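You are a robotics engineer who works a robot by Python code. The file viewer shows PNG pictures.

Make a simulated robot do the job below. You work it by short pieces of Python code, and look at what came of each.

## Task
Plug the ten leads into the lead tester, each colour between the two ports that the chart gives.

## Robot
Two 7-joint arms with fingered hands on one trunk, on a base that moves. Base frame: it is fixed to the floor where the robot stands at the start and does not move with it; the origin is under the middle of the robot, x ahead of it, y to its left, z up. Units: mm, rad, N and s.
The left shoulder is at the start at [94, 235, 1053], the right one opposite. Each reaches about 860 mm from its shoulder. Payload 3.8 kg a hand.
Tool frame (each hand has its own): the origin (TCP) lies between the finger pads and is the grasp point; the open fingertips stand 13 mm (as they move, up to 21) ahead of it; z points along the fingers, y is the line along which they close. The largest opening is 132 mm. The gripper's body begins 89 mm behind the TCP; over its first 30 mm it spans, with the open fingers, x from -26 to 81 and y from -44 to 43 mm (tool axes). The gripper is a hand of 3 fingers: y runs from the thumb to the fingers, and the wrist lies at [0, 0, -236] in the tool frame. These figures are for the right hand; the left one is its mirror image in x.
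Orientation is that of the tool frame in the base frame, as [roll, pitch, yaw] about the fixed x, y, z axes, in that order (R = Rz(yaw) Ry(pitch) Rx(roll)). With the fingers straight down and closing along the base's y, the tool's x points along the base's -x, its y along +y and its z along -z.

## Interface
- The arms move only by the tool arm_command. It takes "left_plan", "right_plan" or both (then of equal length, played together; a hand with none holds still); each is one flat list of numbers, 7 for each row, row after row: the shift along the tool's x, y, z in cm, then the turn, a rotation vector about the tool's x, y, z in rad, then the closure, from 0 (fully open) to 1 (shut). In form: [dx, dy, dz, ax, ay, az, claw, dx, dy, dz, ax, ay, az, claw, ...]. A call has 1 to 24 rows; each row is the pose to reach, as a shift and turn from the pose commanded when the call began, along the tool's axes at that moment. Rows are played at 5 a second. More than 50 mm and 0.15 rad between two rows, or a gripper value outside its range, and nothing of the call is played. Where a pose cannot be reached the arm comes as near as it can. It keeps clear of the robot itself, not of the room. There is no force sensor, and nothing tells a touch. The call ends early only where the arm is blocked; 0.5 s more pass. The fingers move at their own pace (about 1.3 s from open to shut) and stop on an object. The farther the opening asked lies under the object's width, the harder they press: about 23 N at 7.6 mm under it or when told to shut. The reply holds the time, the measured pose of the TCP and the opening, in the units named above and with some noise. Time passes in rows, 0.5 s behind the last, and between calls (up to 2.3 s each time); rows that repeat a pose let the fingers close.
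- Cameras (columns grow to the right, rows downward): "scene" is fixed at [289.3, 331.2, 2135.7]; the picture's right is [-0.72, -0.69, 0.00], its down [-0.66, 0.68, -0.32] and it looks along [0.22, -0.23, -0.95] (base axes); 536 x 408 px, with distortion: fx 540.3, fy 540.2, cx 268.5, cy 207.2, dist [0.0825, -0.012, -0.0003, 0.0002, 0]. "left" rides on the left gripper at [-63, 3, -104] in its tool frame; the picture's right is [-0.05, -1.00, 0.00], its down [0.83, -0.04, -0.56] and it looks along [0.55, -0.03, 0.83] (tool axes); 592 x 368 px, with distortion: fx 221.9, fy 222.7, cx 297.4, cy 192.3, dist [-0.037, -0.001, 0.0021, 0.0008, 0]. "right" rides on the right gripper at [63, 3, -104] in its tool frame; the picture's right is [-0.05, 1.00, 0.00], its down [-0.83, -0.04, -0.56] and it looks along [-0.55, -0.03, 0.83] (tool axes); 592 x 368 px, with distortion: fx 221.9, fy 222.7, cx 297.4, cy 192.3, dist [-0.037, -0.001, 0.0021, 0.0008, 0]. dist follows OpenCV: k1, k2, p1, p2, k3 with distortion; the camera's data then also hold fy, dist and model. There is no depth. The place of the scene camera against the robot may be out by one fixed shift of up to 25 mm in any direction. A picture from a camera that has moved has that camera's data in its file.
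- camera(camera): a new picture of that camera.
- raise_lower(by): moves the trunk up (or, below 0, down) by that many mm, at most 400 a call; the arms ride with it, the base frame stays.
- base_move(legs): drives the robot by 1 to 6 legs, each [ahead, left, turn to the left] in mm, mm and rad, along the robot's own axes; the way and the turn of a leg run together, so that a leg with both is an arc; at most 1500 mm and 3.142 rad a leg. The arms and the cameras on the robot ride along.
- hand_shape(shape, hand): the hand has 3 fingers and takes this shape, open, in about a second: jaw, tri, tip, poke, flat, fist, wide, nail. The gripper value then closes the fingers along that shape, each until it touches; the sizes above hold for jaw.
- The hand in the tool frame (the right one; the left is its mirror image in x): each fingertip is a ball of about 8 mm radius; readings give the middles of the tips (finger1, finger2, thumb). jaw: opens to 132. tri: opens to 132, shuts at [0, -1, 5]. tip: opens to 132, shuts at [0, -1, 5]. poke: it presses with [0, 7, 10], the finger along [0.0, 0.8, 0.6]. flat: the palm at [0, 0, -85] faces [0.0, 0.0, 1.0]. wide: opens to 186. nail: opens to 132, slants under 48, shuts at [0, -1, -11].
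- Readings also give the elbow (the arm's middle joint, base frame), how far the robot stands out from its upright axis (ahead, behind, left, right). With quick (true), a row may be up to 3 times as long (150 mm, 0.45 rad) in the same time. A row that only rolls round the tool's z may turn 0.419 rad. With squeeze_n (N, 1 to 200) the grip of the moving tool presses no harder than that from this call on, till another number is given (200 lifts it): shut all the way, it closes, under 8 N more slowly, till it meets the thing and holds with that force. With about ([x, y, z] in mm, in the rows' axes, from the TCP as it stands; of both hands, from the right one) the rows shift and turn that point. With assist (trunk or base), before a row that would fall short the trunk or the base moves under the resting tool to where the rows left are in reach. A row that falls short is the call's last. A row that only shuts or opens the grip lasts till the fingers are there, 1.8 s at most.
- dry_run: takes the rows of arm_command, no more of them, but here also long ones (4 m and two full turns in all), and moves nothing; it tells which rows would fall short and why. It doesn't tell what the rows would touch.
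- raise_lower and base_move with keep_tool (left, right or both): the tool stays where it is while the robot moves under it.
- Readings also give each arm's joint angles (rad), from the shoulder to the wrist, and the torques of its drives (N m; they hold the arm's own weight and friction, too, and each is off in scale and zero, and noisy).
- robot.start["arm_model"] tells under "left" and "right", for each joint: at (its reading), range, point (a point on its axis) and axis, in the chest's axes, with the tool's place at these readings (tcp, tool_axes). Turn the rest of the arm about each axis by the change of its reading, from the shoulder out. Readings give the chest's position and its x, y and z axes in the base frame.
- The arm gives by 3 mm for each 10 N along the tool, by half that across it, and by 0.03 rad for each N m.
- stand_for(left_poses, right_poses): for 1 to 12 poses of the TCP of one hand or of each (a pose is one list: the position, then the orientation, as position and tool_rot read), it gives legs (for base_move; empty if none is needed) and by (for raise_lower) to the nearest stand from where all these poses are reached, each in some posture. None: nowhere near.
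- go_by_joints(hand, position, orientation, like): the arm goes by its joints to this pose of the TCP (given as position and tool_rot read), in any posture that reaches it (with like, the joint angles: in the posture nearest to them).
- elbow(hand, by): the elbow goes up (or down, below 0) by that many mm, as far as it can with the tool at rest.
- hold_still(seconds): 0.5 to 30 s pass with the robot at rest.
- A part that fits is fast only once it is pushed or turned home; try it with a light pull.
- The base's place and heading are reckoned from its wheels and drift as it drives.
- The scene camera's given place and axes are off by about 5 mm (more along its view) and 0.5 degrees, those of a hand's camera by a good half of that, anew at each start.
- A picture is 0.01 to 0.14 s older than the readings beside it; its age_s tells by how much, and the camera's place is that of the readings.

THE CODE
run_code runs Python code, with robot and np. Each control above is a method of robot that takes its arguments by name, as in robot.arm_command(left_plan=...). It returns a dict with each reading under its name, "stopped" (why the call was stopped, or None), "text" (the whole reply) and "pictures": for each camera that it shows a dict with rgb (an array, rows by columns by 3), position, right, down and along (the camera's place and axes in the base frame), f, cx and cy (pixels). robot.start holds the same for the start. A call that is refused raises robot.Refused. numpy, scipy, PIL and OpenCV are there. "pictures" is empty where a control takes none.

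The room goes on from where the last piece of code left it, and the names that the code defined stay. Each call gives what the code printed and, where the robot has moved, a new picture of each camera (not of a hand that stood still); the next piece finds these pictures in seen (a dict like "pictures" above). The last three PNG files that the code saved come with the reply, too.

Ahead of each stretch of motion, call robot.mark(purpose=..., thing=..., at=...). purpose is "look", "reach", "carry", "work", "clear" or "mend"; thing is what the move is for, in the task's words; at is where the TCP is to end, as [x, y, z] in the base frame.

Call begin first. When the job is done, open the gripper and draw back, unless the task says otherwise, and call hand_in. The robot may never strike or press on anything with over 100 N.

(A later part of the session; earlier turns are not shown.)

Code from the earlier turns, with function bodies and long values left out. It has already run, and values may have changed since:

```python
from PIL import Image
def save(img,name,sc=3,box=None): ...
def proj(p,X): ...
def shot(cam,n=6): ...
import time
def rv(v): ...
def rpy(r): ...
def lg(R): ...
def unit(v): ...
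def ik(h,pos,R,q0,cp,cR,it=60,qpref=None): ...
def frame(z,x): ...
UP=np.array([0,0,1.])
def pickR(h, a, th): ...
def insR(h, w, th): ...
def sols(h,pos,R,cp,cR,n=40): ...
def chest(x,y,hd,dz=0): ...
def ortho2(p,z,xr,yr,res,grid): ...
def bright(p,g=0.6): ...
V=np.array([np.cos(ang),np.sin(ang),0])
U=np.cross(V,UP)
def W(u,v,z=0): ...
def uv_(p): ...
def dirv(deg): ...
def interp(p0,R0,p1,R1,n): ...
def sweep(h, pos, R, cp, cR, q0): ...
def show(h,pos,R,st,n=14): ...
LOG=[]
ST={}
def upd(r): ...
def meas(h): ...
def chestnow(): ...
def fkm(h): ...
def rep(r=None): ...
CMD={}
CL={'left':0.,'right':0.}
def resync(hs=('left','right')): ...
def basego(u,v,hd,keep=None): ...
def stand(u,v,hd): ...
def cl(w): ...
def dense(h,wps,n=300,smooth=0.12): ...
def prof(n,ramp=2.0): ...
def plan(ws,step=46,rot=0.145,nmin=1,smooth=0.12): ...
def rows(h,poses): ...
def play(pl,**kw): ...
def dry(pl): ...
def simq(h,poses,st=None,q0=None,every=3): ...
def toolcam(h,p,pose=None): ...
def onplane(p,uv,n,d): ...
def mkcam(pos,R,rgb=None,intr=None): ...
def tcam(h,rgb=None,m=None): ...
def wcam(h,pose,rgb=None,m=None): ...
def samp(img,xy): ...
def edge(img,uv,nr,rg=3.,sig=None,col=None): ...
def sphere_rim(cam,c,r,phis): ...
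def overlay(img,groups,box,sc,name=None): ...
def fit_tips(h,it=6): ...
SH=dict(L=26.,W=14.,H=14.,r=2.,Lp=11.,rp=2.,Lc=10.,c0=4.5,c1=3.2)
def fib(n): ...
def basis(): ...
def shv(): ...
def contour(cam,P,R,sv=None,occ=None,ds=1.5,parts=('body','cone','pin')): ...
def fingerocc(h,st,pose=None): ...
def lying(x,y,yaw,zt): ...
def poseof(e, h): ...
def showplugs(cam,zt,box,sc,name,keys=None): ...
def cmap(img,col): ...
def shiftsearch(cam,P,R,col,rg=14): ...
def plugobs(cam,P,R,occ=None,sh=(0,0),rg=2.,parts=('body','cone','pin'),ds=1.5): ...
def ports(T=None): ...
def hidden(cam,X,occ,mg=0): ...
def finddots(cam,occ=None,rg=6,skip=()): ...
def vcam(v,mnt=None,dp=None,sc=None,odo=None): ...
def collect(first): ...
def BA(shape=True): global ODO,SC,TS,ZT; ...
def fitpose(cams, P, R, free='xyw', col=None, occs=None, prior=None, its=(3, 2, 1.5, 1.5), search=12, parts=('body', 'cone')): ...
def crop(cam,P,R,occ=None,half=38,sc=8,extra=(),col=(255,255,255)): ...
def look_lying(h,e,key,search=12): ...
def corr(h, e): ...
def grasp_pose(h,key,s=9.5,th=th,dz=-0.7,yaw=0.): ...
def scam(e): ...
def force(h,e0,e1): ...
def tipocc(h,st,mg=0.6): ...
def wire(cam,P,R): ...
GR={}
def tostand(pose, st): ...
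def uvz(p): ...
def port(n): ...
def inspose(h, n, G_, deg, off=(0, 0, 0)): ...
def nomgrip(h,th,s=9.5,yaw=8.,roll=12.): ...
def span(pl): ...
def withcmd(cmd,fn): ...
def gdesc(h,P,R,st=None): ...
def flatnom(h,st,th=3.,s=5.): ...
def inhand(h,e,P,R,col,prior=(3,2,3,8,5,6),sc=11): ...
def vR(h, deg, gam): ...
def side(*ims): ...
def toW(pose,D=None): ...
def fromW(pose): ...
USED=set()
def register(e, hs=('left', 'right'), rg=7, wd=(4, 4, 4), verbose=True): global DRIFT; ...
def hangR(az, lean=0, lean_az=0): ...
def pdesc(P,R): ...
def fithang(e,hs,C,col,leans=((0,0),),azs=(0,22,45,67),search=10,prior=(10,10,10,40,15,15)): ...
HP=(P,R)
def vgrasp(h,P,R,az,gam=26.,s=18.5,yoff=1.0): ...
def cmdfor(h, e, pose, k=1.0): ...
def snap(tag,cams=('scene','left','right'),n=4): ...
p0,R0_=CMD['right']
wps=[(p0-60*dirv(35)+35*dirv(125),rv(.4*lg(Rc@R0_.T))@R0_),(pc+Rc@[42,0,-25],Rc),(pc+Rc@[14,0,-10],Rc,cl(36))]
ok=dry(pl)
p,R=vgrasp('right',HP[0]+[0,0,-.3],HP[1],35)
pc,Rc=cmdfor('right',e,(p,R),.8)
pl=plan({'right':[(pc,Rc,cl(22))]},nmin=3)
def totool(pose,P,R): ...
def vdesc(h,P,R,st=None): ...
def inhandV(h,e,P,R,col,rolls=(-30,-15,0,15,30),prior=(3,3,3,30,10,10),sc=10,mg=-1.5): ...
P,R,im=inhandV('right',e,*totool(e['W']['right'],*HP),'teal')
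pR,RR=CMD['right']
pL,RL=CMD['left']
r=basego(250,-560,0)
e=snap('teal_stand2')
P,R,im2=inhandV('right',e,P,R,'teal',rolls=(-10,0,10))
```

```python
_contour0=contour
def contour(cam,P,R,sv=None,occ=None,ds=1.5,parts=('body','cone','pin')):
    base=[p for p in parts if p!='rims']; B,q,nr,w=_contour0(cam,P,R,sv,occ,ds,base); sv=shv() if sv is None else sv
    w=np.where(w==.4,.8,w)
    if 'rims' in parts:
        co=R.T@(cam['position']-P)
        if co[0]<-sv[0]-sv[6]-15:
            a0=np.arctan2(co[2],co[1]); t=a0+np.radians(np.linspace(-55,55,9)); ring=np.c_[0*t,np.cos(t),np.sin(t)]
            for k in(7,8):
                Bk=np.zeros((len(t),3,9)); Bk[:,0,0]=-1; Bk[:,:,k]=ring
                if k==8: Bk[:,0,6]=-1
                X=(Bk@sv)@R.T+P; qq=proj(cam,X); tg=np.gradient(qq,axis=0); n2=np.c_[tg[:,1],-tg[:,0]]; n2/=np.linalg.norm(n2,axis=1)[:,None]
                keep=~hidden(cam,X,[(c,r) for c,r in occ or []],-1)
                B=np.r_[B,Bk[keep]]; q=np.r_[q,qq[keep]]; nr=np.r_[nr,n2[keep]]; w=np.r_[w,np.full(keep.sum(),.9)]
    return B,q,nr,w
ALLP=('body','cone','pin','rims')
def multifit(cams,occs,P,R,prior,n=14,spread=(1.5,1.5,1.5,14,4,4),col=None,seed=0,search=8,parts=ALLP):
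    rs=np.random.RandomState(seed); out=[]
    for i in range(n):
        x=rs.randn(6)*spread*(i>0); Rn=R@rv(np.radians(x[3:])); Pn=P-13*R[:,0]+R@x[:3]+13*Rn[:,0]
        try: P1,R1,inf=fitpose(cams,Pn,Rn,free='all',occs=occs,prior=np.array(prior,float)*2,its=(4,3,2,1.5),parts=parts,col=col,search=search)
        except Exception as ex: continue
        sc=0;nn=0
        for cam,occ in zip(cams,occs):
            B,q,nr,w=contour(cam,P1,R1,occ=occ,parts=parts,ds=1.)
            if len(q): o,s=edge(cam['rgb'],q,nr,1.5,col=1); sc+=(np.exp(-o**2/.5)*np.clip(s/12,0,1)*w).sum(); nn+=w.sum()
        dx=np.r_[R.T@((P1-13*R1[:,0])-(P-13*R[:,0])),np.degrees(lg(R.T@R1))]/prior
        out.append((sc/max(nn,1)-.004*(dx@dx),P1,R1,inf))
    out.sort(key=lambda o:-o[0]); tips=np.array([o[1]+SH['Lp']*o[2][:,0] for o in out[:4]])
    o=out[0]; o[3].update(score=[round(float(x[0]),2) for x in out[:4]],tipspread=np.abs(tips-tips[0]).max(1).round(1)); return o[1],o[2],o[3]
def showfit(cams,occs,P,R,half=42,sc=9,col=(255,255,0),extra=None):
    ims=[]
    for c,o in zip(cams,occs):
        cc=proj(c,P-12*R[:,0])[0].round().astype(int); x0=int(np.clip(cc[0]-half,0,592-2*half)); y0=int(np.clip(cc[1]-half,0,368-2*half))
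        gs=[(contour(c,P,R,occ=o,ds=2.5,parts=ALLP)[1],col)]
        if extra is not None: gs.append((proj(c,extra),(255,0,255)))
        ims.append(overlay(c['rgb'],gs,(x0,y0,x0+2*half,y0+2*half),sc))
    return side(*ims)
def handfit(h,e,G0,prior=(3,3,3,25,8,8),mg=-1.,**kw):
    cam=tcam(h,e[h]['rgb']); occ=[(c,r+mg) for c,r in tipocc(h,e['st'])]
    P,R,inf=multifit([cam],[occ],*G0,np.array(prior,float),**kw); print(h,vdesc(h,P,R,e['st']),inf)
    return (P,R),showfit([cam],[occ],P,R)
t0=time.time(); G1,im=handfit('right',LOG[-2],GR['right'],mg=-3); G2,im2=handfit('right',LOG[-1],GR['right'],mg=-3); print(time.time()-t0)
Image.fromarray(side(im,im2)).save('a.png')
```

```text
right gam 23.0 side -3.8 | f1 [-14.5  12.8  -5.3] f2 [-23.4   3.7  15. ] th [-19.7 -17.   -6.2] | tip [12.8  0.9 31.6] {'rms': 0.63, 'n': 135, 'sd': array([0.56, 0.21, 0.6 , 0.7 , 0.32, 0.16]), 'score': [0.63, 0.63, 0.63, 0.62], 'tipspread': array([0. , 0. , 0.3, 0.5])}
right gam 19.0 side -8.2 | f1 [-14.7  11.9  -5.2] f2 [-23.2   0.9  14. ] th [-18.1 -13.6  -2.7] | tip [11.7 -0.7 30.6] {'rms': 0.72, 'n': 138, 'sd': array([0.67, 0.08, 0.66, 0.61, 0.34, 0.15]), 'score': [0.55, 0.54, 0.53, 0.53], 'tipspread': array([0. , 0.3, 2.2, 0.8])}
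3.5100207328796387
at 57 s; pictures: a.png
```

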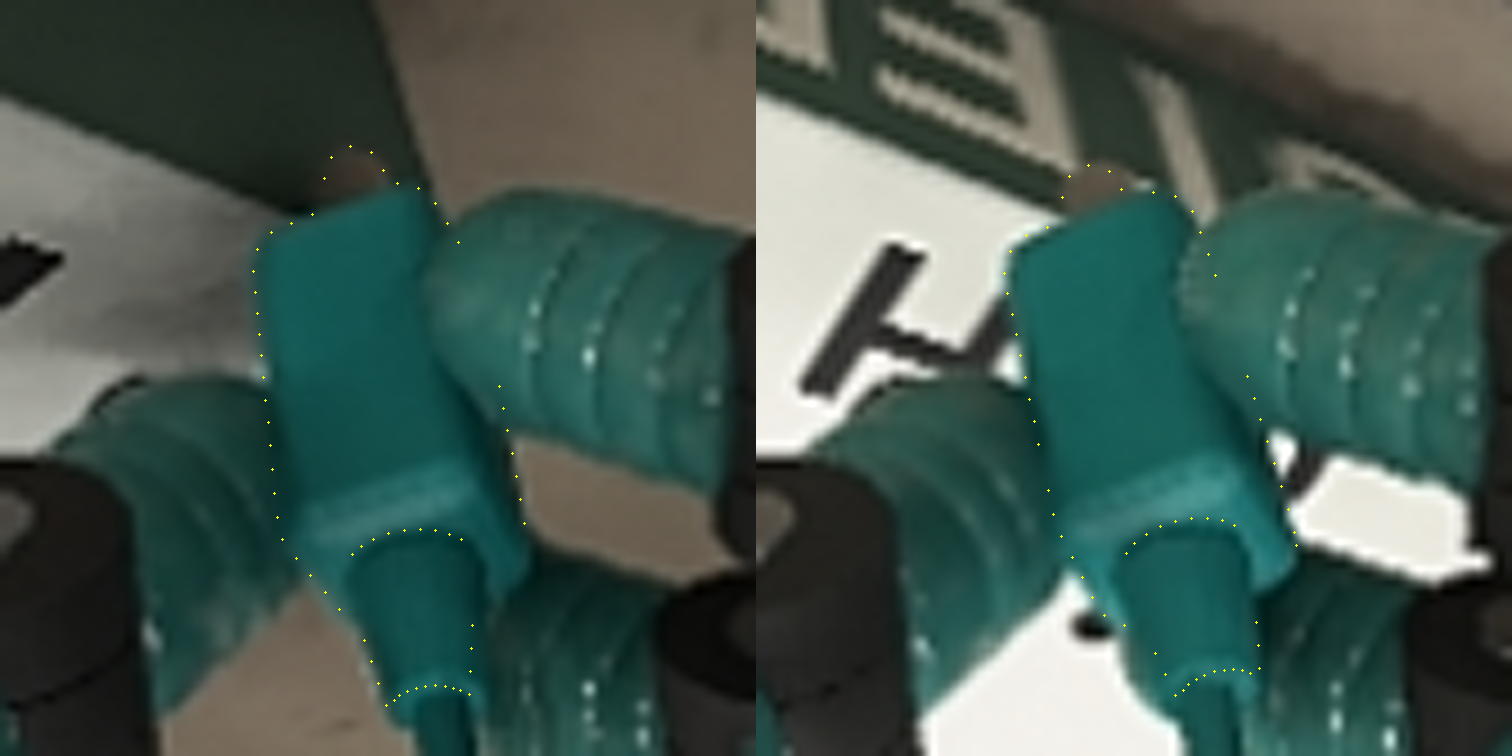

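```python
GR['right']=G2
def vins(h,n,G_,az,off=(0,0,0)):
    # tester-frame hand pose: plug's front face at the port + offset, pin down, the hand's open side toward dirv(az)
    P,R=G_; a=R[:,0]; o=np.array([-1. if h=='right' else 1.,0,0]); o=unit(o-a*(a@o))
    Rw=np.c_[-UP,dirv(az),np.cross(-UP,dirv(az))]@np.c_[a,o,np.cross(a,o)].T
    return port(n)+off[0]*U+off[1]*V+off[2]*UP-Rw@P,Rw
e=LOG[-1]
Bh=cmdfor('right',e,vins('right','10',GR['right'],70,(0,0,20)),.5)
Ah=fromW((port('10')*[1,1,0]-58*dirv(-75)+[0,0,1062],insR('left',dirv(-75),np.radians(8))))
pl=plan({'right':[(Bh[0]+[0,0,22]-30*dirv(-20),Bh[1]),Bh],'left':[Ah]},step=35); ok=dry(pl); simq('right',pl['right']); simq('left',pl['left']); print(span(pl))
if ok:
    robot.mark(purpose='carry',thing='teal lead, plug for port 10',at=Bh[0].tolist())
    r=play(pl); rep(r); e=snap('teal_hover10',n=6); register(e); print(ST['right_fingertips'],ST['left_fingertips'])
    G3,im=handfit('right',e,GR['right'],mg=-3)
    pw,Rw=e['W']['right']; P,R=pw+Rw@G3[0],Rw@G3[1]; print(pdesc(P,R),uvz(port('10')))
    Image.fromarray(side(im,showfit([e['cam']['left']],[None],P,R,half=30,sc=12))).save('a.png')
```

```text
dry 8 rows: every row is in reach
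   right 0 [ 1.68  0.91 -1.38  1.8   1.51 -1.12 -0.92] 0.000 [ 639. -217. 1171.]
   right 3 [ 1.63  0.86 -1.32  1.39  1.75 -1.17 -1.72] 0.000 [ 626. -211. 1154.]
   right 6 [ 1.64  0.6  -1.27  0.69  1.88 -1.35 -2.44] 0.000 [ 550. -190. 1131.]
   right 7 [ 1.65  0.55 -1.27  0.59  1.88 -1.37 -2.5 ] 0.000 [ 536. -188. 1128.]
   left 0 [ 1.26  1.13 -0.83  1.98  1.42 -0.29  1.63] 0.000 [-209. -288. 1114.]
   left 3 [ 1.25  0.89 -0.79  1.68  1.93 -0.43  0.95] 0.000 [-157. -256. 1071.]
   left 6 [ 1.27  0.64 -0.68  1.33  2.08 -0.68  0.58] 0.000 [ -88. -231. 1041.]
   left 7 [ 1.27  0.62 -0.68  1.3   2.09 -0.7   0.56] 0.000 [ -83. -229. 1040.]
[240. 231. 219. 208. 197. 191. 197. 200.]
right rows 8 err [-0.5  0.9 -0.2] [-4. -4. -2.]
left rows 8 err [ 1.3  1.  -0.1] [ 5. -1.  9.]
stopped: None t 59.5
left uvz [ 313.6   71.6 1061.9] w 12.1 q [ 1.26  0.62 -0.65  1.31  2.04 -0.7   0.59] elb [ -84. -228. 1036.]
right uvz [370.2  88.9 872.5] w 6.3 q [ 1.63  0.56 -1.22  0.62  1.83 -1.37 -2.48] elb [ 542. -187. 1122.]
base uv [ 260. -562.] hd 0.4 chest [16.4, -263.9, 1156.1] out [708.0, 280.0, 419.0, 346.0]
drift [-1.75 -5.5  -0.47]
  left ['8', '9', 'J', 'K'] corr [-0.5 -0.2  0.5 -0.6  1.2 -0.7] res [0.1 0.  0.  0.2]
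  right ['1', '2', '3', '4', '5', '10', 'J', 'K'] corr [0.5 0.2 0.1 2.1 0.6 0.6] res [0.2 0.1 0.1 0.  0.1 0.2 0.2 0.1]
[[11.1, 12.2, 5.4], [-11.4, 8.3, 4.6], [0.1, -11.3, 3.0]] [[-11.5, 9.8, 5.0], [11.7, 8.0, 4.8], [0.0, -15.5, 3.1]]
right gam 19.4 side -7.0 | f1 [-14.8  11.8  -3. ] f2 [-22.5   0.1  15.1] th [-17.8 -14.1  -2.1] | tip [12.4 -0.8 29.5] {'rms': 0.55, 'n': 133, 'sd': array([0.52, 0.13, 0.5 , 0.58, 0.26, 0.14]), 'score': [0.73, 0.73, 0.73, 0.73], 'tipspread': array([0., 0., 0., 0.])}
face [375.8  84.4 850.9] lean 1.1 to -176, face az 2.5 [375.86  83.54 830.07]
at 59 s; pictures: scene, right, left, a.png
```

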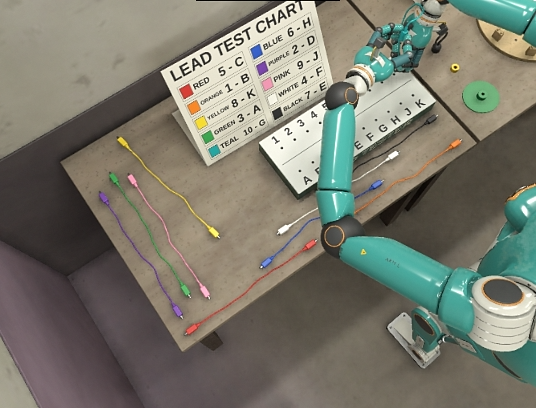

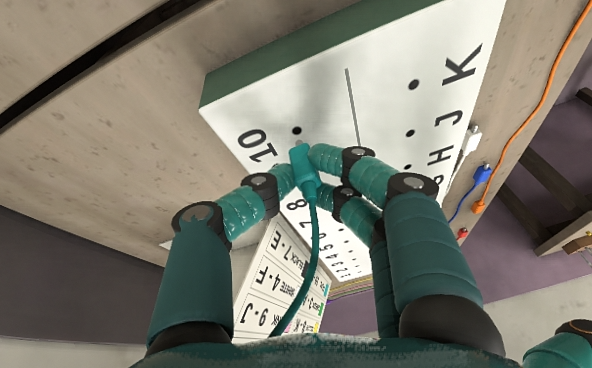

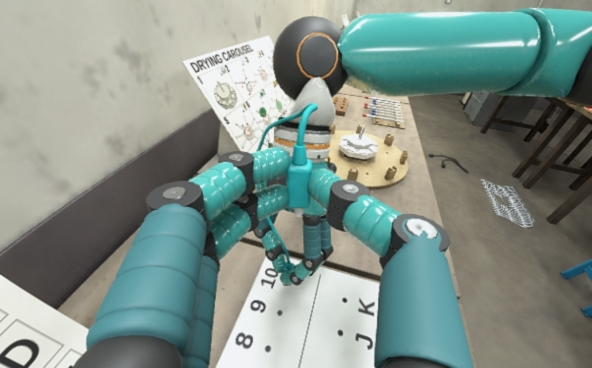

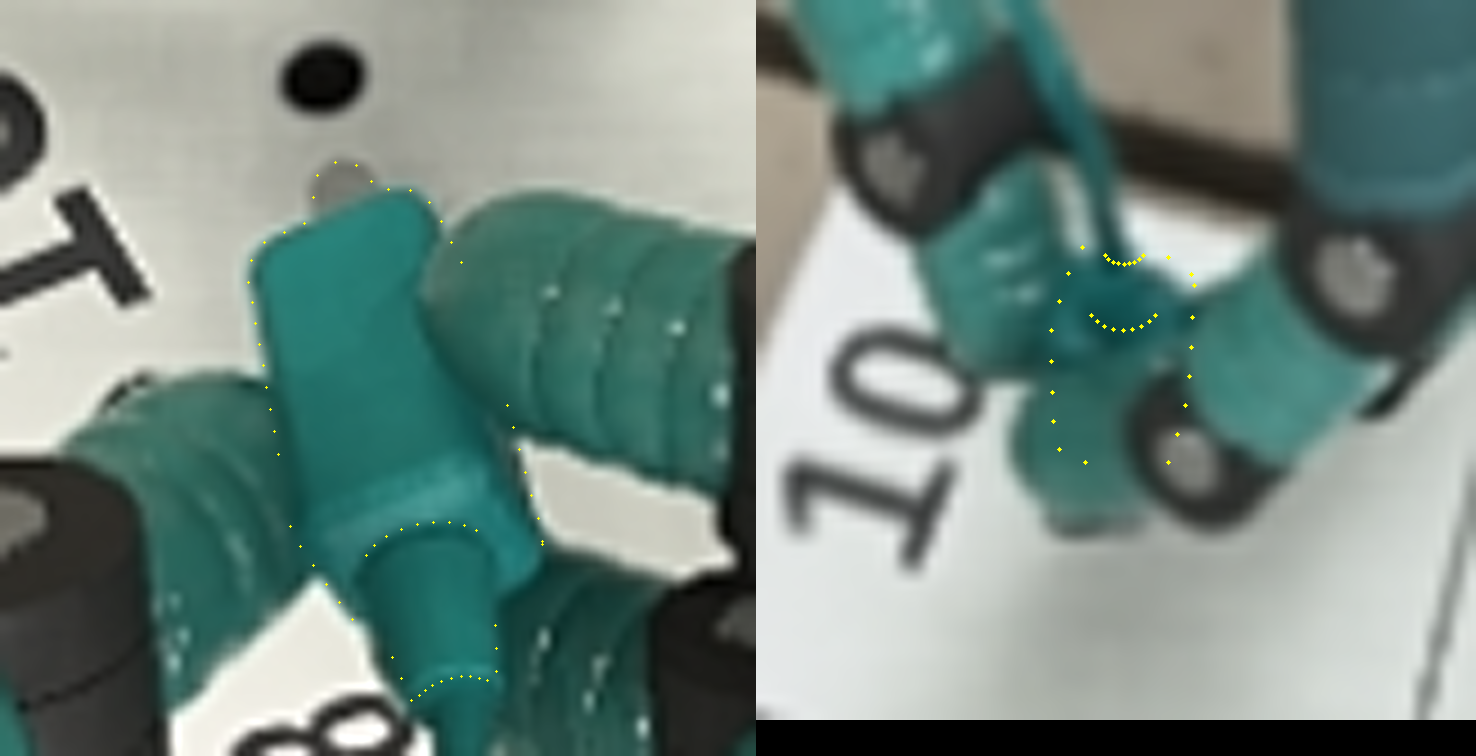

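```python
GR['right']=G3; e=LOG[-1]
def plugW(e,h,G_=None):
    pw,Rw=e['W'][h]; P,R=G_ or GR[h]; return pw+Rw@P,Rw@R
def alignpose(e,h,n,hgt,k=1.):
    # command that sets the plug upright with its front face hgt above port n (smallest turn)
    P,R=plugW(e,h); a=R[:,0]; ax=np.cross(a,-UP); dR=rv(ax*k); pw,Rw=e['W'][h]; Rn=dR@Rw
    return cmdfor(h,e,(port(n)+[0,0,hgt]-Rn@GR[h][0],Rn))
def status(e,h,n):
    P,R=plugW(e,h); tip=P+SH['Lp']*R[:,0]; d=P-port(n); dt=tip-port(n)
    print('port',n,'face u,v,z',np.array([d@U,d@V,d[2]]).round(1),'tip',np.array([dt@U,dt@V,dt[2]]).round(1),'lean %.1f'%np.degrees(np.arccos(-R[2,0])))
robot.mark(purpose='work',thing='teal lead, plug into port 10',at=alignpose(e,'right','10',0)[0].tolist())
r=play(plan({'right':[alignpose(e,'right','10',12),alignpose(e,'right','10',5.5)]},step=6,nmin=4)); e0=e
e=snap('teal_in10a',('right',),n=6); register(e); print(ST['right_fingertips'],'F',force('right',e0,e))
G4,im=handfit('right',e,GR['right'],mg=-3,parts=('body','cone','rims'),prior=(2,2,2,10,5,5)); GR['right']=G4; status(e,'right','10'); Image.fromarray(im).save('a.png')
```

```text
right rows 5 err [0.9 0.2 1. ] [-2.  3. -3.]
drift [-1.9  -5.12 -0.61]
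  right ['1', '2', '3', '4', '5', '6', 'J', 'K'] corr [-0.   0.   0.3  1.6 -0.7 -0.1] res [0.4 0.1 0.  0.  0.1 0.1 0.1 0.1]
[[11.1, 12.2, 5.4], [-12.4, 7.0, 4.4], [0.1, -11.3, 3.0]] F [ 0.17 -0.34  2.05]
right gam 19.5 side -6.4 | f1 [-13.8  11.7  -2.1] f2 [-21.9  -2.   16. ] th [-17.1 -14.1  -2. ] | tip [12.7 -0.5 28.5] {'rms': 0.58, 'n': 121, 'sd': array([0.5 , 0.14, 0.47, 0.64, 0.3 , 0.16]), 'score': [0.73, 0.73, 0.73, 0.73], 'tipspread': array([0. , 0. , 0. , 0.1])}
port 10 face u,v,z [0.6 0.1 8.1] tip [ 0.6 -0.1 -1.7] lean 0.9
at 61 s; pictures: scene, right, a.png
```

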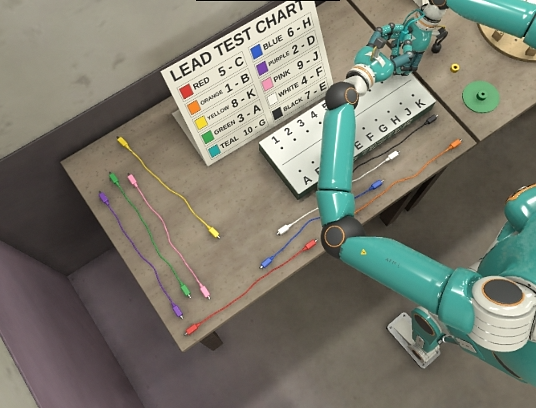

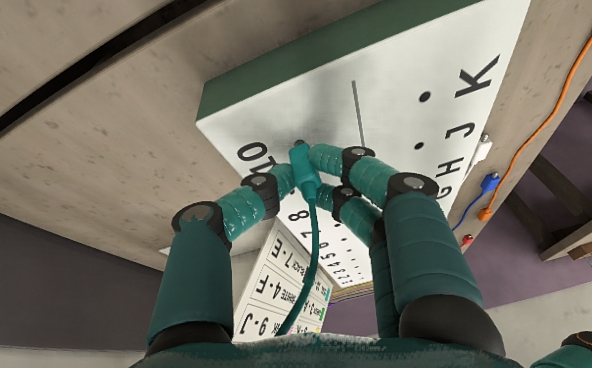

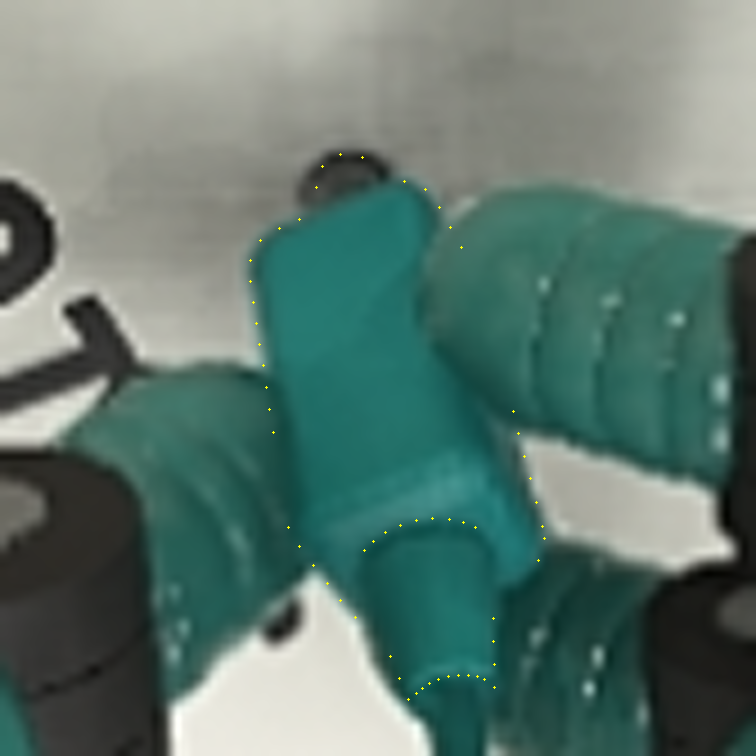

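```python
p,R=CMD['right']
r=play(plan({'right':[(p+[0,0,-11.5]-.3*U,R)]},step=4,nmin=4))
e=snap('teal_in10b',('right',),n=6); register(e); print(ST['right_fingertips'],ST['right_width'],'F',force('right',e0,e))
G5,im=handfit('right',e,GR['right'],mg=-3,parts=('body','cone','rims'),prior=(3,2,2,10,5,5)); GR['right']=G5; status(e,'right','10'); Image.fromarray(im).save('a.png')
```

```text
right rows 6 err [1.9 0.2 5.2] [-0.  2. -3.]
drift [-2.43 -5.1  -0.15]
  right ['1', '2', '3', '4', '5', '6', 'J', 'K'] corr [-0.   0.  -0.8  0.8 -0.9  0.3] res [0.4 0.1 0.2 0.2 0.1 0.1 0.1 0. ]
[[11.1, 12.2, 5.4], [-12.4, 7.0, 4.4], [0.2, -9.7, 1.9]] 6.6 F [-2.09 -2.54  8.68]
right gam 16.5 side -6.8 | f1 [-13.2  11.1  -3. ] f2 [-20.2  -1.7  16.1] th [-17.  -13.3  -1.2] | tip [11.1  0.  28. ] {'rms': 0.66, 'n': 114, 'sd': array([0.62, 0.12, 0.54, 0.67, 0.36, 0.18]), 'score': [0.66, 0.66, 0.66, 0.66], 'tipspread': array([0. , 0.8, 0.7, 0.6])}
port 10 face u,v,z [0.5 0.3 1. ] tip [ 0.   0.4 -8.8] lean 2.9
at 62 s; pictures: scene, right, a.png
```

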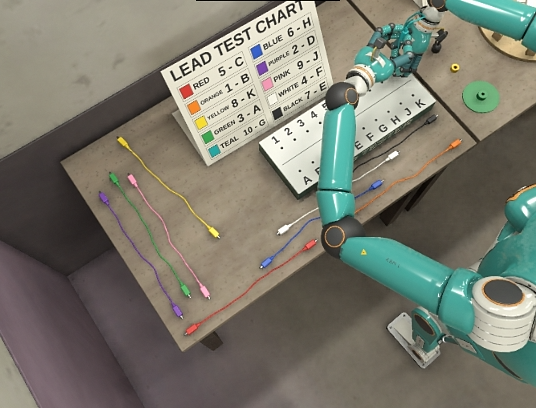

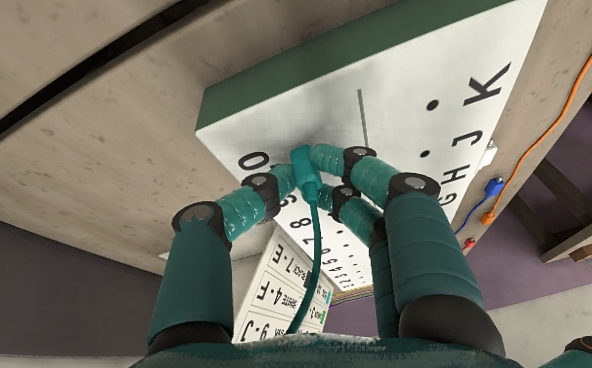

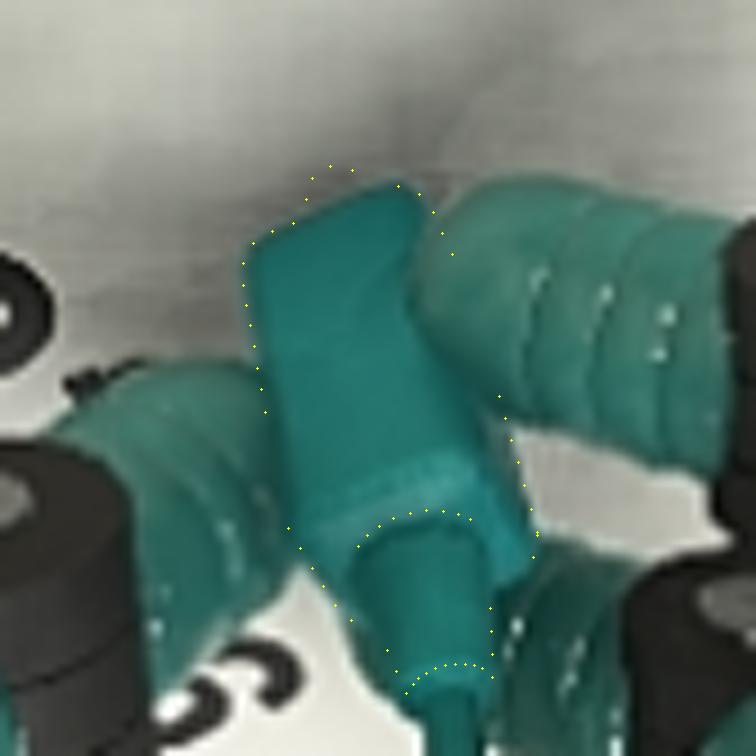

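```python
p,R=CMD['right']; eb=e
r=play(plan({'right':[(p+[0,0,7.5],R)]},step=4,nmin=3))
e=snap('teal_pull10',('right',),n=6); register(e); print(ST['right_fingertips'],ST['right_width'],'F',force('right',e0,e),'hand rose',e['W']['right'][0]-eb['W']['right'][0])
G5,im2=handfit('right',e,GR['right'],mg=-3,parts=('body','cone','rims'),prior=(3,2,2,10,5,5)); GR['right']=G5; status(e,'right','10'); Image.fromarray(side(im,im2)).save('a.png')
```

```text
right rows 4 err [ 0.2 -0.8 -0.5] [-2.  4. -2.]
drift [-2.37 -4.72  0.18]
  right ['1', '2', '3', '4', '5', '6', 'J', 'K'] corr [ 0.   0.  -0.6 -1.5  0.4  0.2] res [0.2 0.1 0.1 0.1 0.1 0.1 0.1 0.1]
[[11.1, 12.2, 5.4], [-12.4, 7.0, 4.4], [0.2, -9.7, 1.9]] 6.5 F [-1.25 -1.86 -0.15] hand rose [-0.29  0.15  1.13]
right gam 17.6 side -7.4 | f1 [-14.1  11.5  -2.5] f2 [-21.4  -2.   16.1] th [-17.9 -12.9  -1.6] | tip [11.8 -0.7 28.7] {'rms': 0.53, 'n': 116, 'sd': array([0.53, 0.12, 0.48, 0.64, 0.28, 0.16]), 'score': [0.75, 0.75, 0.74, 0.74], 'tipspread': array([0. , 0. , 0.1, 0.1])}
port 10 face u,v,z [0.9 0.3 1.3] tip [ 0.7  0.4 -8.5] lean 1.4
at 63 s; pictures: scene, a.png
```

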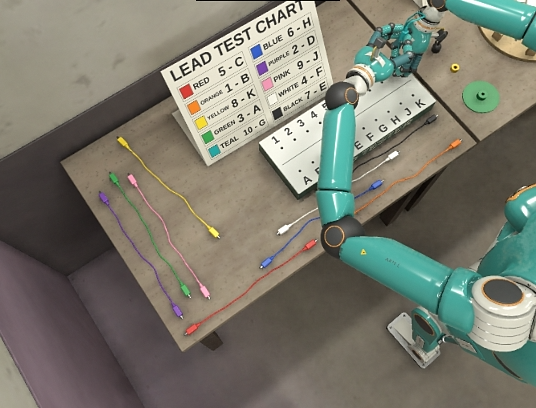

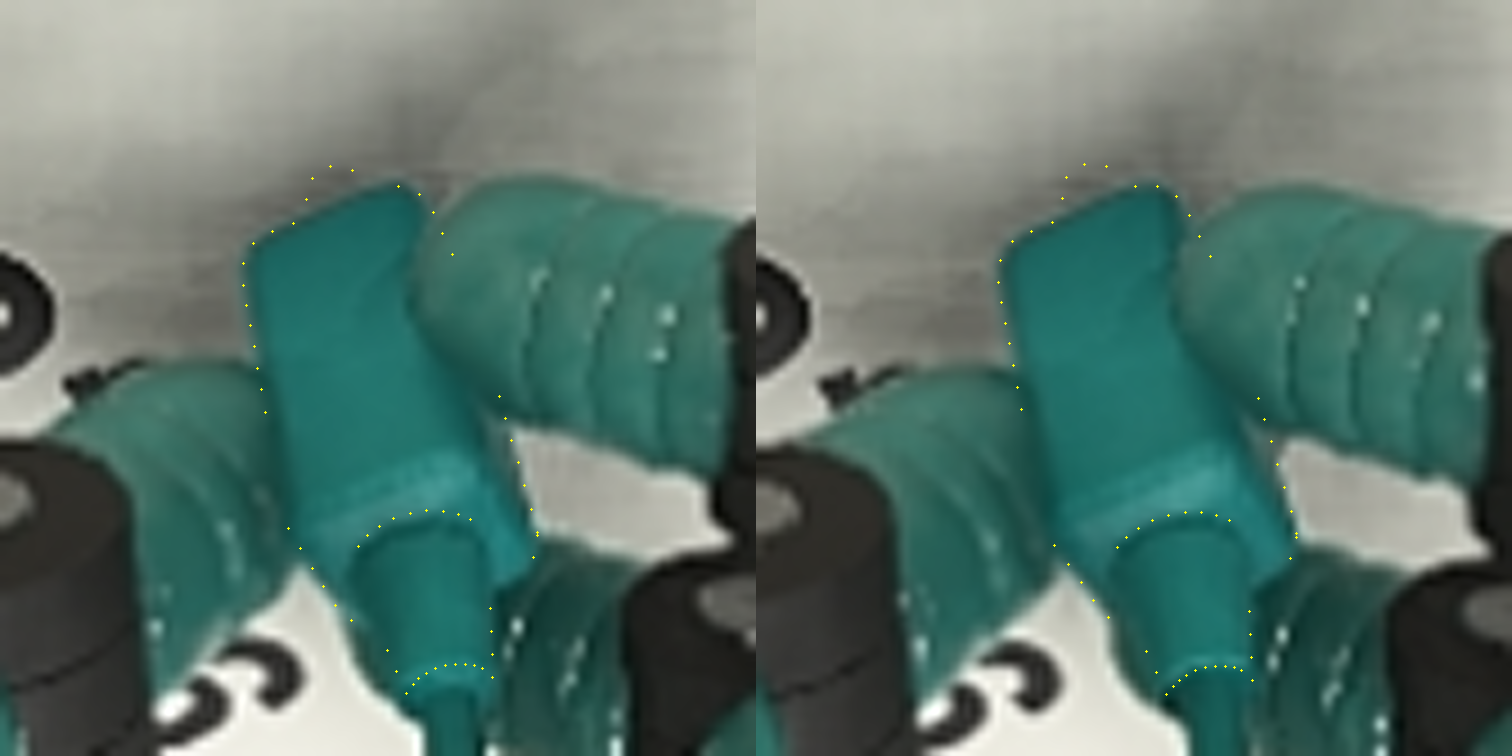

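```python
p,R=CMD['right']; eb=e
r=play(plan({'right':[(p+[0,0,3],R)]},step=4,nmin=2))
e=snap('teal_pull10b',('right',),n=6); register(e); print(ST['right_fingertips'],ST['right_width'],'F',force('right',e0,e),'hand rose',e['W']['right'][0]-eb['W']['right'][0])
G5,im2=handfit('right',e,GR['right'],mg=-3,parts=('body','cone','rims'),prior=(3,2,2,10,5,5)); GR['right']=G5; status(e,'right','10'); Image.fromarray(side(im,im2)).save('a.png')
```

```text
right rows 2 err [ 0.4  0.4 -3.7] [-2.  4. -2.]
drift [-1.89 -5.36 -1.02]
  right ['1', '2', '3', '4', '5', '6', 'J', 'K'] corr [ 0.  -0.  -0.8 -0.1 -0.5 -0.7] res [0.3 0.1 0.1 0.1 0.1 0.1 0.1 0. ]
[[11.1, 12.2, 5.4], [-12.4, 7.0, 4.4], [0.8, -11.0, 3.5]] 6.3 F [-2.02 -1.59 -4.43] hand rose [-0.02  0.3   0.44]
right gam 18.3 side -7.4 | f1 [-14.6  11.4  -2.6] f2 [-22.2  -1.9  15.9] th [-16.6 -13.9  -2.1] | tip [12.3 -0.7 29.1] {'rms': 0.62, 'n': 124, 'sd': array([0.52, 0.12, 0.49, 0.62, 0.29, 0.16]), 'score': [0.71, 0.7, 0.7, 0.7], 'tipspread': array([0. , 0.1, 0. , 0. ])}
port 10 face u,v,z [0.7 0.2 1.1] tip [ 0.6  0.2 -8.7] lean 0.8
at 64 s; pictures: scene, a.png
```

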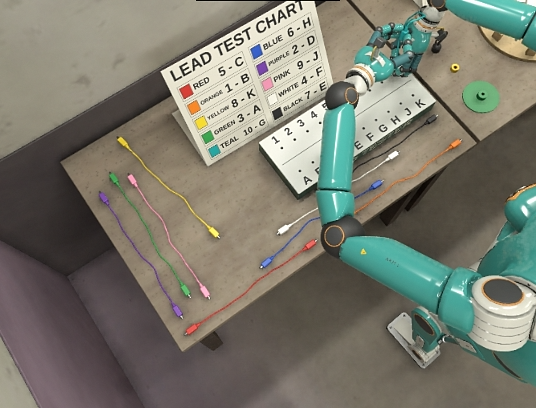

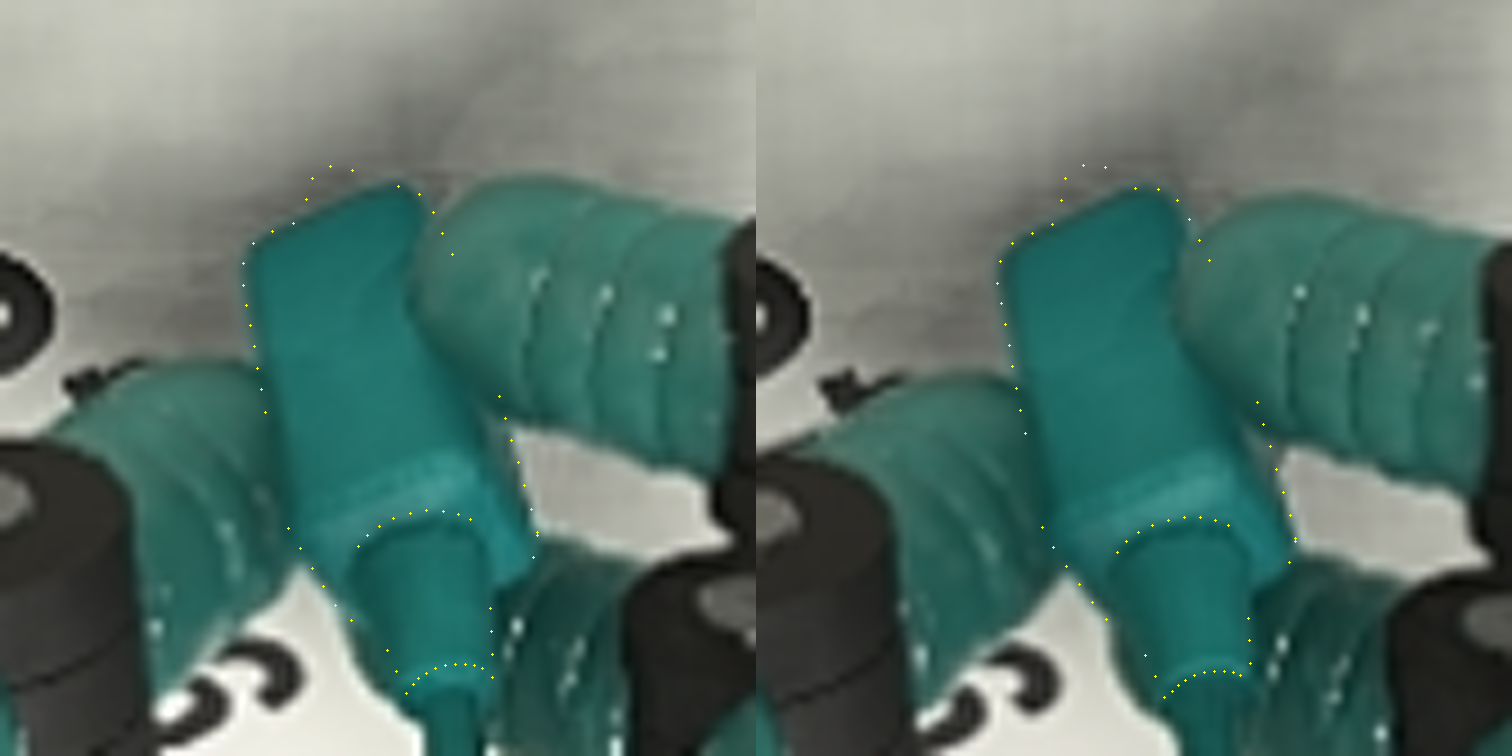

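```python
USED.add('10')
e=[x for x in LOG if x['tag']=='teal_stand2'][0]
GL,iml=handfit('left',e,GR['left'],mg=-2,prior=(2,2,2,6,4,4),spread=(1,1,1,3,2,2)); print(gdesc('left',*GL,e['st'])); GR['left']=GL; Image.fromarray(iml).save('a.png')
def fins(h,n,G_,deg,off=(0,0,0),extra=2.):
    # flat hand pointing along dirv(deg); 'extra' degrees of added hand tilt about the pin tip
    p,R=inspose(h,n,G_,deg,off); tip=p+R@(G_[0]+SH['Lp']*G_[1][:,0]); dR=rv(np.cross(dirv(deg),-UP)*np.radians(extra))
    return tip+dR@(p-tip),dR@R
p,R=CMD['right']
Bw=fromW((W(390,-65,915),vR('right',62,30)))
pb=[(p+[0,0,-3],R,cl(30))]
plb=withcmd({'right':pb[0][:2]},lambda:plan({'right':[(p+R@[36,0,-14]+[0,0,14],R,cl(34)),(p+R@[45,0,-20]+[0,0,35]-60*V,R),(*Bw,cl(50))]},step=35))
plb['right']=[(a,b,min(c,cl(30))) for a,b,c in plb['right']]
Ah=fromW(fins('left','G',GR['left'],-20,(0,0,22)))
pla=plan({'left':[(Ah[0]+[0,0,90]+35*V+25*U,rv(.5*lg(CMD['left'][1]@Ah[1].T))@Ah[1]),Ah]},step=32)
print(len(plb['right']),len(pla['left'])); simq('left',pla['left'],every=2); simq('right',plb['right'])
```

```text
left gam -90.1 side -2.4 | f1 [-29.1 -11.7   3.1] f2 [ -5.9 -10.9   3.3] th [-16.6  13.1   3.3] | tip [26.9 -3.7  7.3] {'rms': 0.59, 'n': 139, 'sd': array([0.31, 0.06, 0.46, 0.51, 0.33, 0.11]), 'score': [0.75, 0.75, 0.75, 0.75], 'tipspread': array([0. , 0.1, 0.1, 0.1])}
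tilt -0.1 yaw 2.4 roll 4.0 | f1 [-29.1 -11.7   3.1] f2 [ -5.9 -10.9   3.3] th [-16.6  13.1   3.3] | tip [26.9 -3.7  7.3]
9 10
   left 0 [ 1.24  0.63 -0.66  1.36  2.02 -0.66  0.62] 0.000 [ -90. -233. 1030.]
   left 2 [ 1.15  0.79 -0.88  1.63  1.72 -0.23  0.98] 0.000 [-141. -260. 1027.]
   left 4 [ 0.75  0.54 -0.53  1.8   0.7  -0.4   1.56] 0.000 [-107. -339.  910.]
   left 6 [ 0.48  0.21 -0.38  1.85  0.24 -0.43  1.57] 0.000 [ -29. -427.  844.]
   left 8 [ 0.3  -0.05 -0.3   1.81 -0.05 -0.32  1.53] 0.000 [  46. -492.  829.]
   left 9 [ 0.28 -0.09 -0.29  1.8  -0.08 -0.29  1.52] 0.000 [  56. -499.  830.]
   right 0 [ 1.58  0.61 -1.21  0.71  1.81 -1.33 -2.46] 0.000 [ 556. -191. 1115.]
   right 3 [ 1.52  0.91 -1.19  1.22  1.81 -1.31 -2.24] 0.000 [ 649. -223. 1133.]
   right 6 [ 1.43  1.19 -1.17  1.84  1.63 -1.01 -1.76] 0.000 [ 722. -276. 1150.]
   right 8 [ 1.41  1.24 -1.18  1.98  1.52 -0.94 -1.59] 0.000 [ 733. -288. 1154.]
at 64 s; pictures: a.png
```

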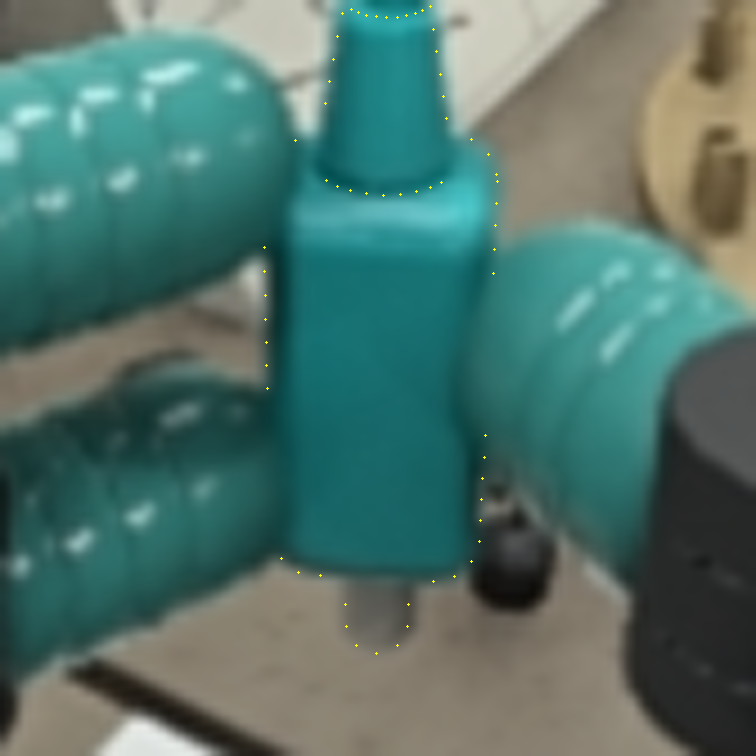

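```python
def hold(h,n,c=None,pose=None): pose=pose or CMD[h]; return [(pose[0],pose[1],CL[h] if c is None else c)]*n
def merge(**seq):
    n=max(len(s) for s in seq.values()); return {h:s+[s[-1]]*(n-len(s)) for h,s in seq.items()}
Ah=fromW(fins('left','G',GR['left'],-20,(0,0,20),4))
pla=plan({'left':[(Ah[0]+[0,0,90]+35*V+25*U,rv(.5*lg(CMD['left'][1]@Ah[1].T))@Ah[1]),Ah]},step=32)
pl=merge(right=pb*2+plb['right'],left=hold('left',6)+pla['left'])
if dry(pl):
    robot.mark(purpose='carry',thing='teal lead, plug for port G',at=Ah[0].tolist())
    r=play(pl); rep(r); e=snap('teal_hoverG',n=6); register(e); print(ST['left_fingertips'])
    GL,iml=handfit('left',e,GR['left'],mg=-2,prior=(2,2,2,6,4,4),spread=(1,1,1,3,2,2)); GR['left']=GL; status(e,'left','G')
    Image.fromarray(side(iml,showfit([e['cam']['right']],[None],*plugW(e,'left'),half=30,sc=12))).save('a.png')
```

```text
dry 16 rows: every row is in reach
right rows 16 err [0.7 0.7 0.2] [1. 2. 1.]
left rows 16 err [ 1.3  1.4 -0.9] [2. 4. 7.]
stopped: None t 67.7
left uvz [237.4   1.9 866.8] w 11.6 q [ 0.3  -0.07 -0.29  1.81 -0.13 -0.35  1.58] elb [  52. -494.  831.]
right uvz [383.6 -63.4 915.2] w 50.0 q [ 1.46  1.24 -1.24  1.98  1.54 -0.91 -1.59] elb [ 732. -287. 1164.]
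base uv [ 260. -562.] hd 0.4 chest [15.7, -263.3, 1155.4] out [581.0, 280.0, 306.0, 544.0]
drift [-2.48 -4.78 -1.07]
  left ['3', '4', '9', 'J', 'K'] corr [-0.3  0.2 -0.3  0.2 -0.4 -0.4] res [0.  0.  0.2 0.1 0.1]
  right ['1', '5', '6', '7', 'G', 'H', 'J', 'K'] corr [ 0.3 -0.2 -0.4 -0.8  0.9 -0. ] res [0.  0.1 0.1 0.1 0.2 0.  0.  0. ]
[[-11.5, 9.8, 5.0], [11.7, 8.0, 4.8], [0.0, -15.5, 3.1]]
left gam -90.1 side -2.3 | f1 [-29.4 -12.1   3.6] f2 [ -6.1 -11.3   3.7] th [-16.8  12.7   3.9] | tip [27.1 -4.1  7.7] {'rms': 0.57, 'n': 139, 'sd': array([0.38, 0.05, 0.58, 0.56, 0.38, 0.12]), 'score': [0.74, 0.73, 0.73, 0.73], 'tipspread': array([0. , 0.1, 0. , 0. ])}
port G face u,v,z [-1.5  1.  18.1] tip [-1.8  0.3  8.3] lean 4.3
at 68 s; pictures: scene, right, left, a.png
```

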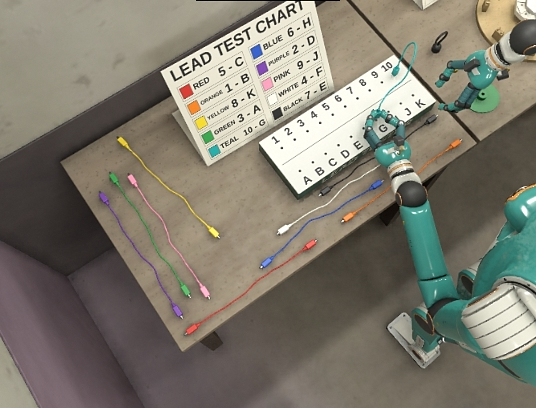

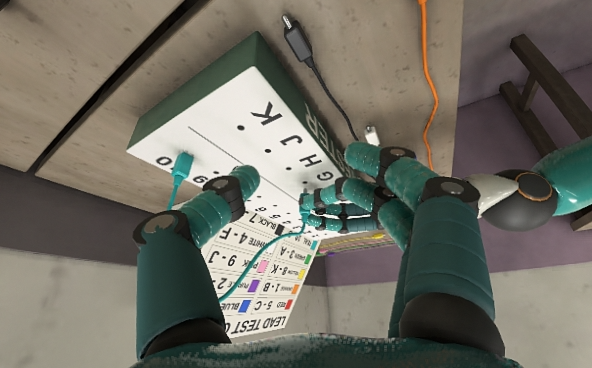

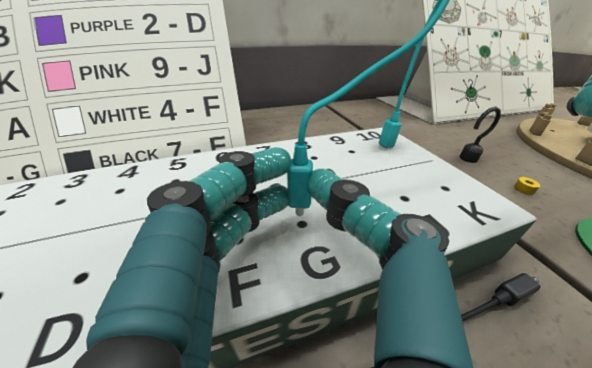

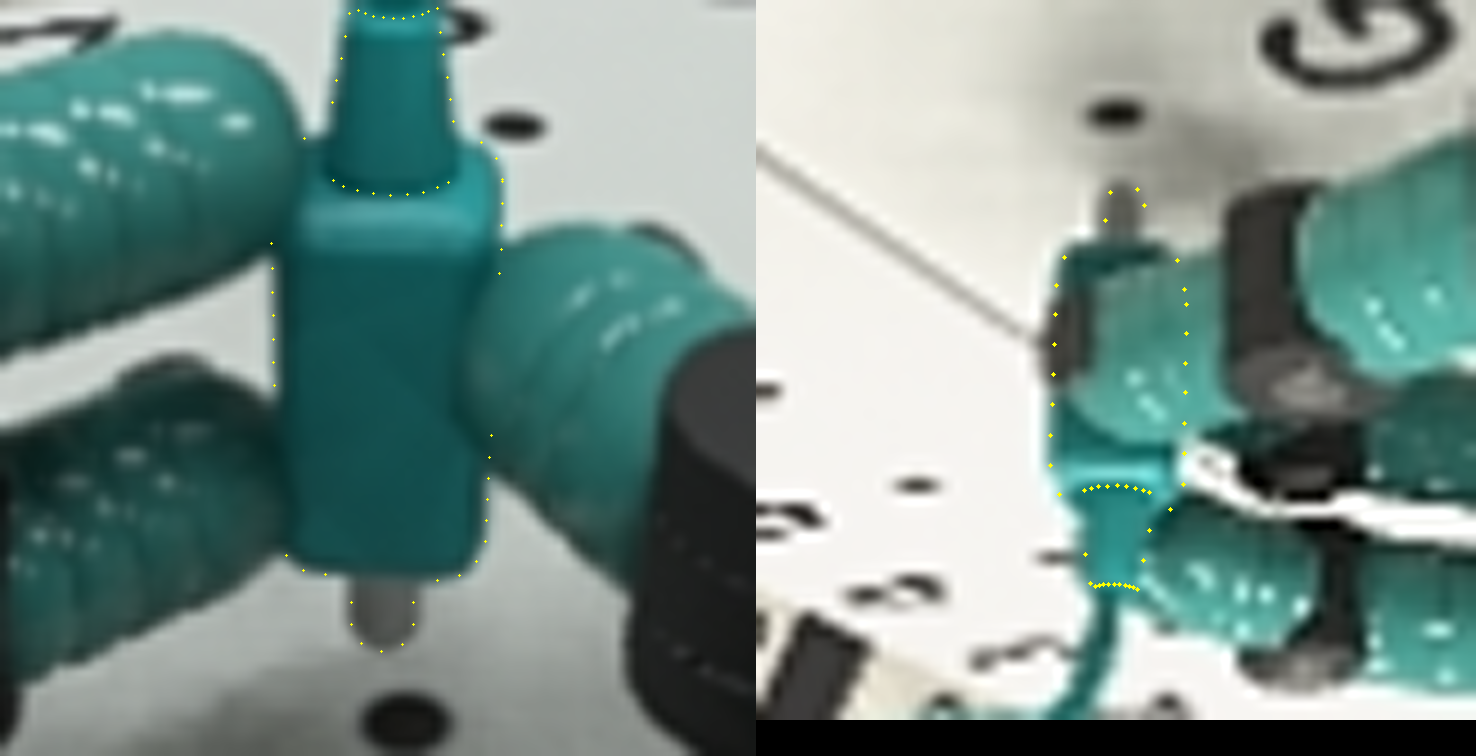

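```python
def stereo(e,h,prior=(2,2,2,5,4,4),mg=-2,parts=ALLP,n=4):
    o='left' if h=='right' else 'right'
    oc=lambda k,m:[(e['W'][k][0]+e['W'][k][1]@c,r+m) for c,r in tipocc(k,e['st'])]
    occs=[oc(h,mg),oc(h,0)+oc(o,0)]; cams=[e['cam'][h],e['cam'][o]]
    P,R,inf=multifit(cams,occs,*plugW(e,h),np.array(prior,float),n=n,spread=(.7,.7,.7,2,2,2),parts=parts); GR[h]=totool(e['W'][h],P,R); print(inf)
    return showfit(cams[:1],occs[:1],P,R),showfit(cams[1:],occs[1:],P,R,half=30,sc=12)
e=LOG[-1]; ims=stereo(e,'left'); status(e,'left','G'); print(gdesc('left',*GR['left']))
def target(e,h,n,hgt,lean=None):
    # command with the pin tip over the port's middle, front face hgt above it; lean: turn applied to the hand
    P,R=plugW(e,h); pw,Rw=e['W'][h]; Rn=Rw if lean is None else lean@Rw; Pg,Rg=GR[h]; mid=Pg+(SH['Lp']-3)*Rg[:,0]
    p=port(n)-Rn@mid; p[2]=port(n)[2]+hgt-(Rn@Pg)[2]; return cmdfor(h,e,(p,Rn))
e0=e
robot.mark(purpose='work',thing='teal lead, plug into port G',at=target(e,'left','G',0)[0].tolist())
T=lambda z:(*target(e,'left','G',z),1.0)
sh=0.35*dirv(-20)
r=play({'left':[T(15),T(12),T(9),T(6)]+[(T(z)[0]+sh*k,T(z)[1],1.0) for z,k in((3,.5),(0,1),(-2.5,1),(-3.5,1))]})
e=snap('teal_inG',('left','right'),n=6); register(e); print(ST['left_fingertips'],'F',force('left',e0,e))
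ims2=stereo(e,'left',parts=('body','cone','rims'),prior=(3,2,2,6,6,6)); status(e,'left','G'); print(gdesc('left',*GR['left'])); Image.fromarray(side(*ims2)).save('a.png')
```

```text
{'rms': 0.59, 'n': 199, 'sd': array([0.1 , 0.05, 0.12, 0.5 , 0.2 , 0.11]), 'score': [0.74, 0.74, 0.74, 0.74], 'tipspread': array([0. , 0. , 0.1, 0. ])}
port G face u,v,z [-1.3  1.4 17.6] tip [-1.5  0.7  7.8] lean 4.5
tilt -0.3 yaw 2.4 roll 4.6 | f1 [-29.8 -12.    4.4] f2 [ -6.6 -11.2   4.4] th [-17.3  12.8   4.3] | tip [27.6 -4.2  8.3]
left rows 8 err [0.9 2.4 6.1] [-2. -5.  7.]
drift [-3.04 -5.07 -1.01]
  left ['3', '4', '5', '9', 'D', 'J', 'K'] corr [ 0.3  0.1  0.3  0.2 -0.5 -0.4] res [0.1 0.  0.1 0.2 0.1 0.1 0. ]
  right ['1', '2', '3', '5', '6', '7', 'A', 'H', 'J', 'K'] corr [-0.3 -0.2 -0.1  1.   0.1  0.7] res [0.2 0.2 0.  0.1 0.  0.1 0.1 0.  0.1 0.1]
[[-11.5, 9.8, 5.0], [11.7, 8.0, 4.8], [0.0, -15.5, 3.1]] F [0.88 1.25 8.47]
{'rms': 0.6, 'n': 168, 'sd': array([0.11, 0.06, 0.15, 0.52, 0.26, 0.16]), 'score': [0.73, 0.72, 0.72, 0.72], 'tipspread': array([0. , 0.1, 0.1, 0.4])}
port G face u,v,z [0.4 0.6 4.4] tip [ 0.1  0.4 -5.3] lean 2.4
tilt 1.6 yaw 1.1 roll 4.8 | f1 [-28.7 -12.2   4. ] f2 [ -5.5 -10.8   4.7] th [-16.8  13.    4.1] | tip [26.7 -3.4  9. ]
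at 70 s; pictures: scene, left, a.png
```

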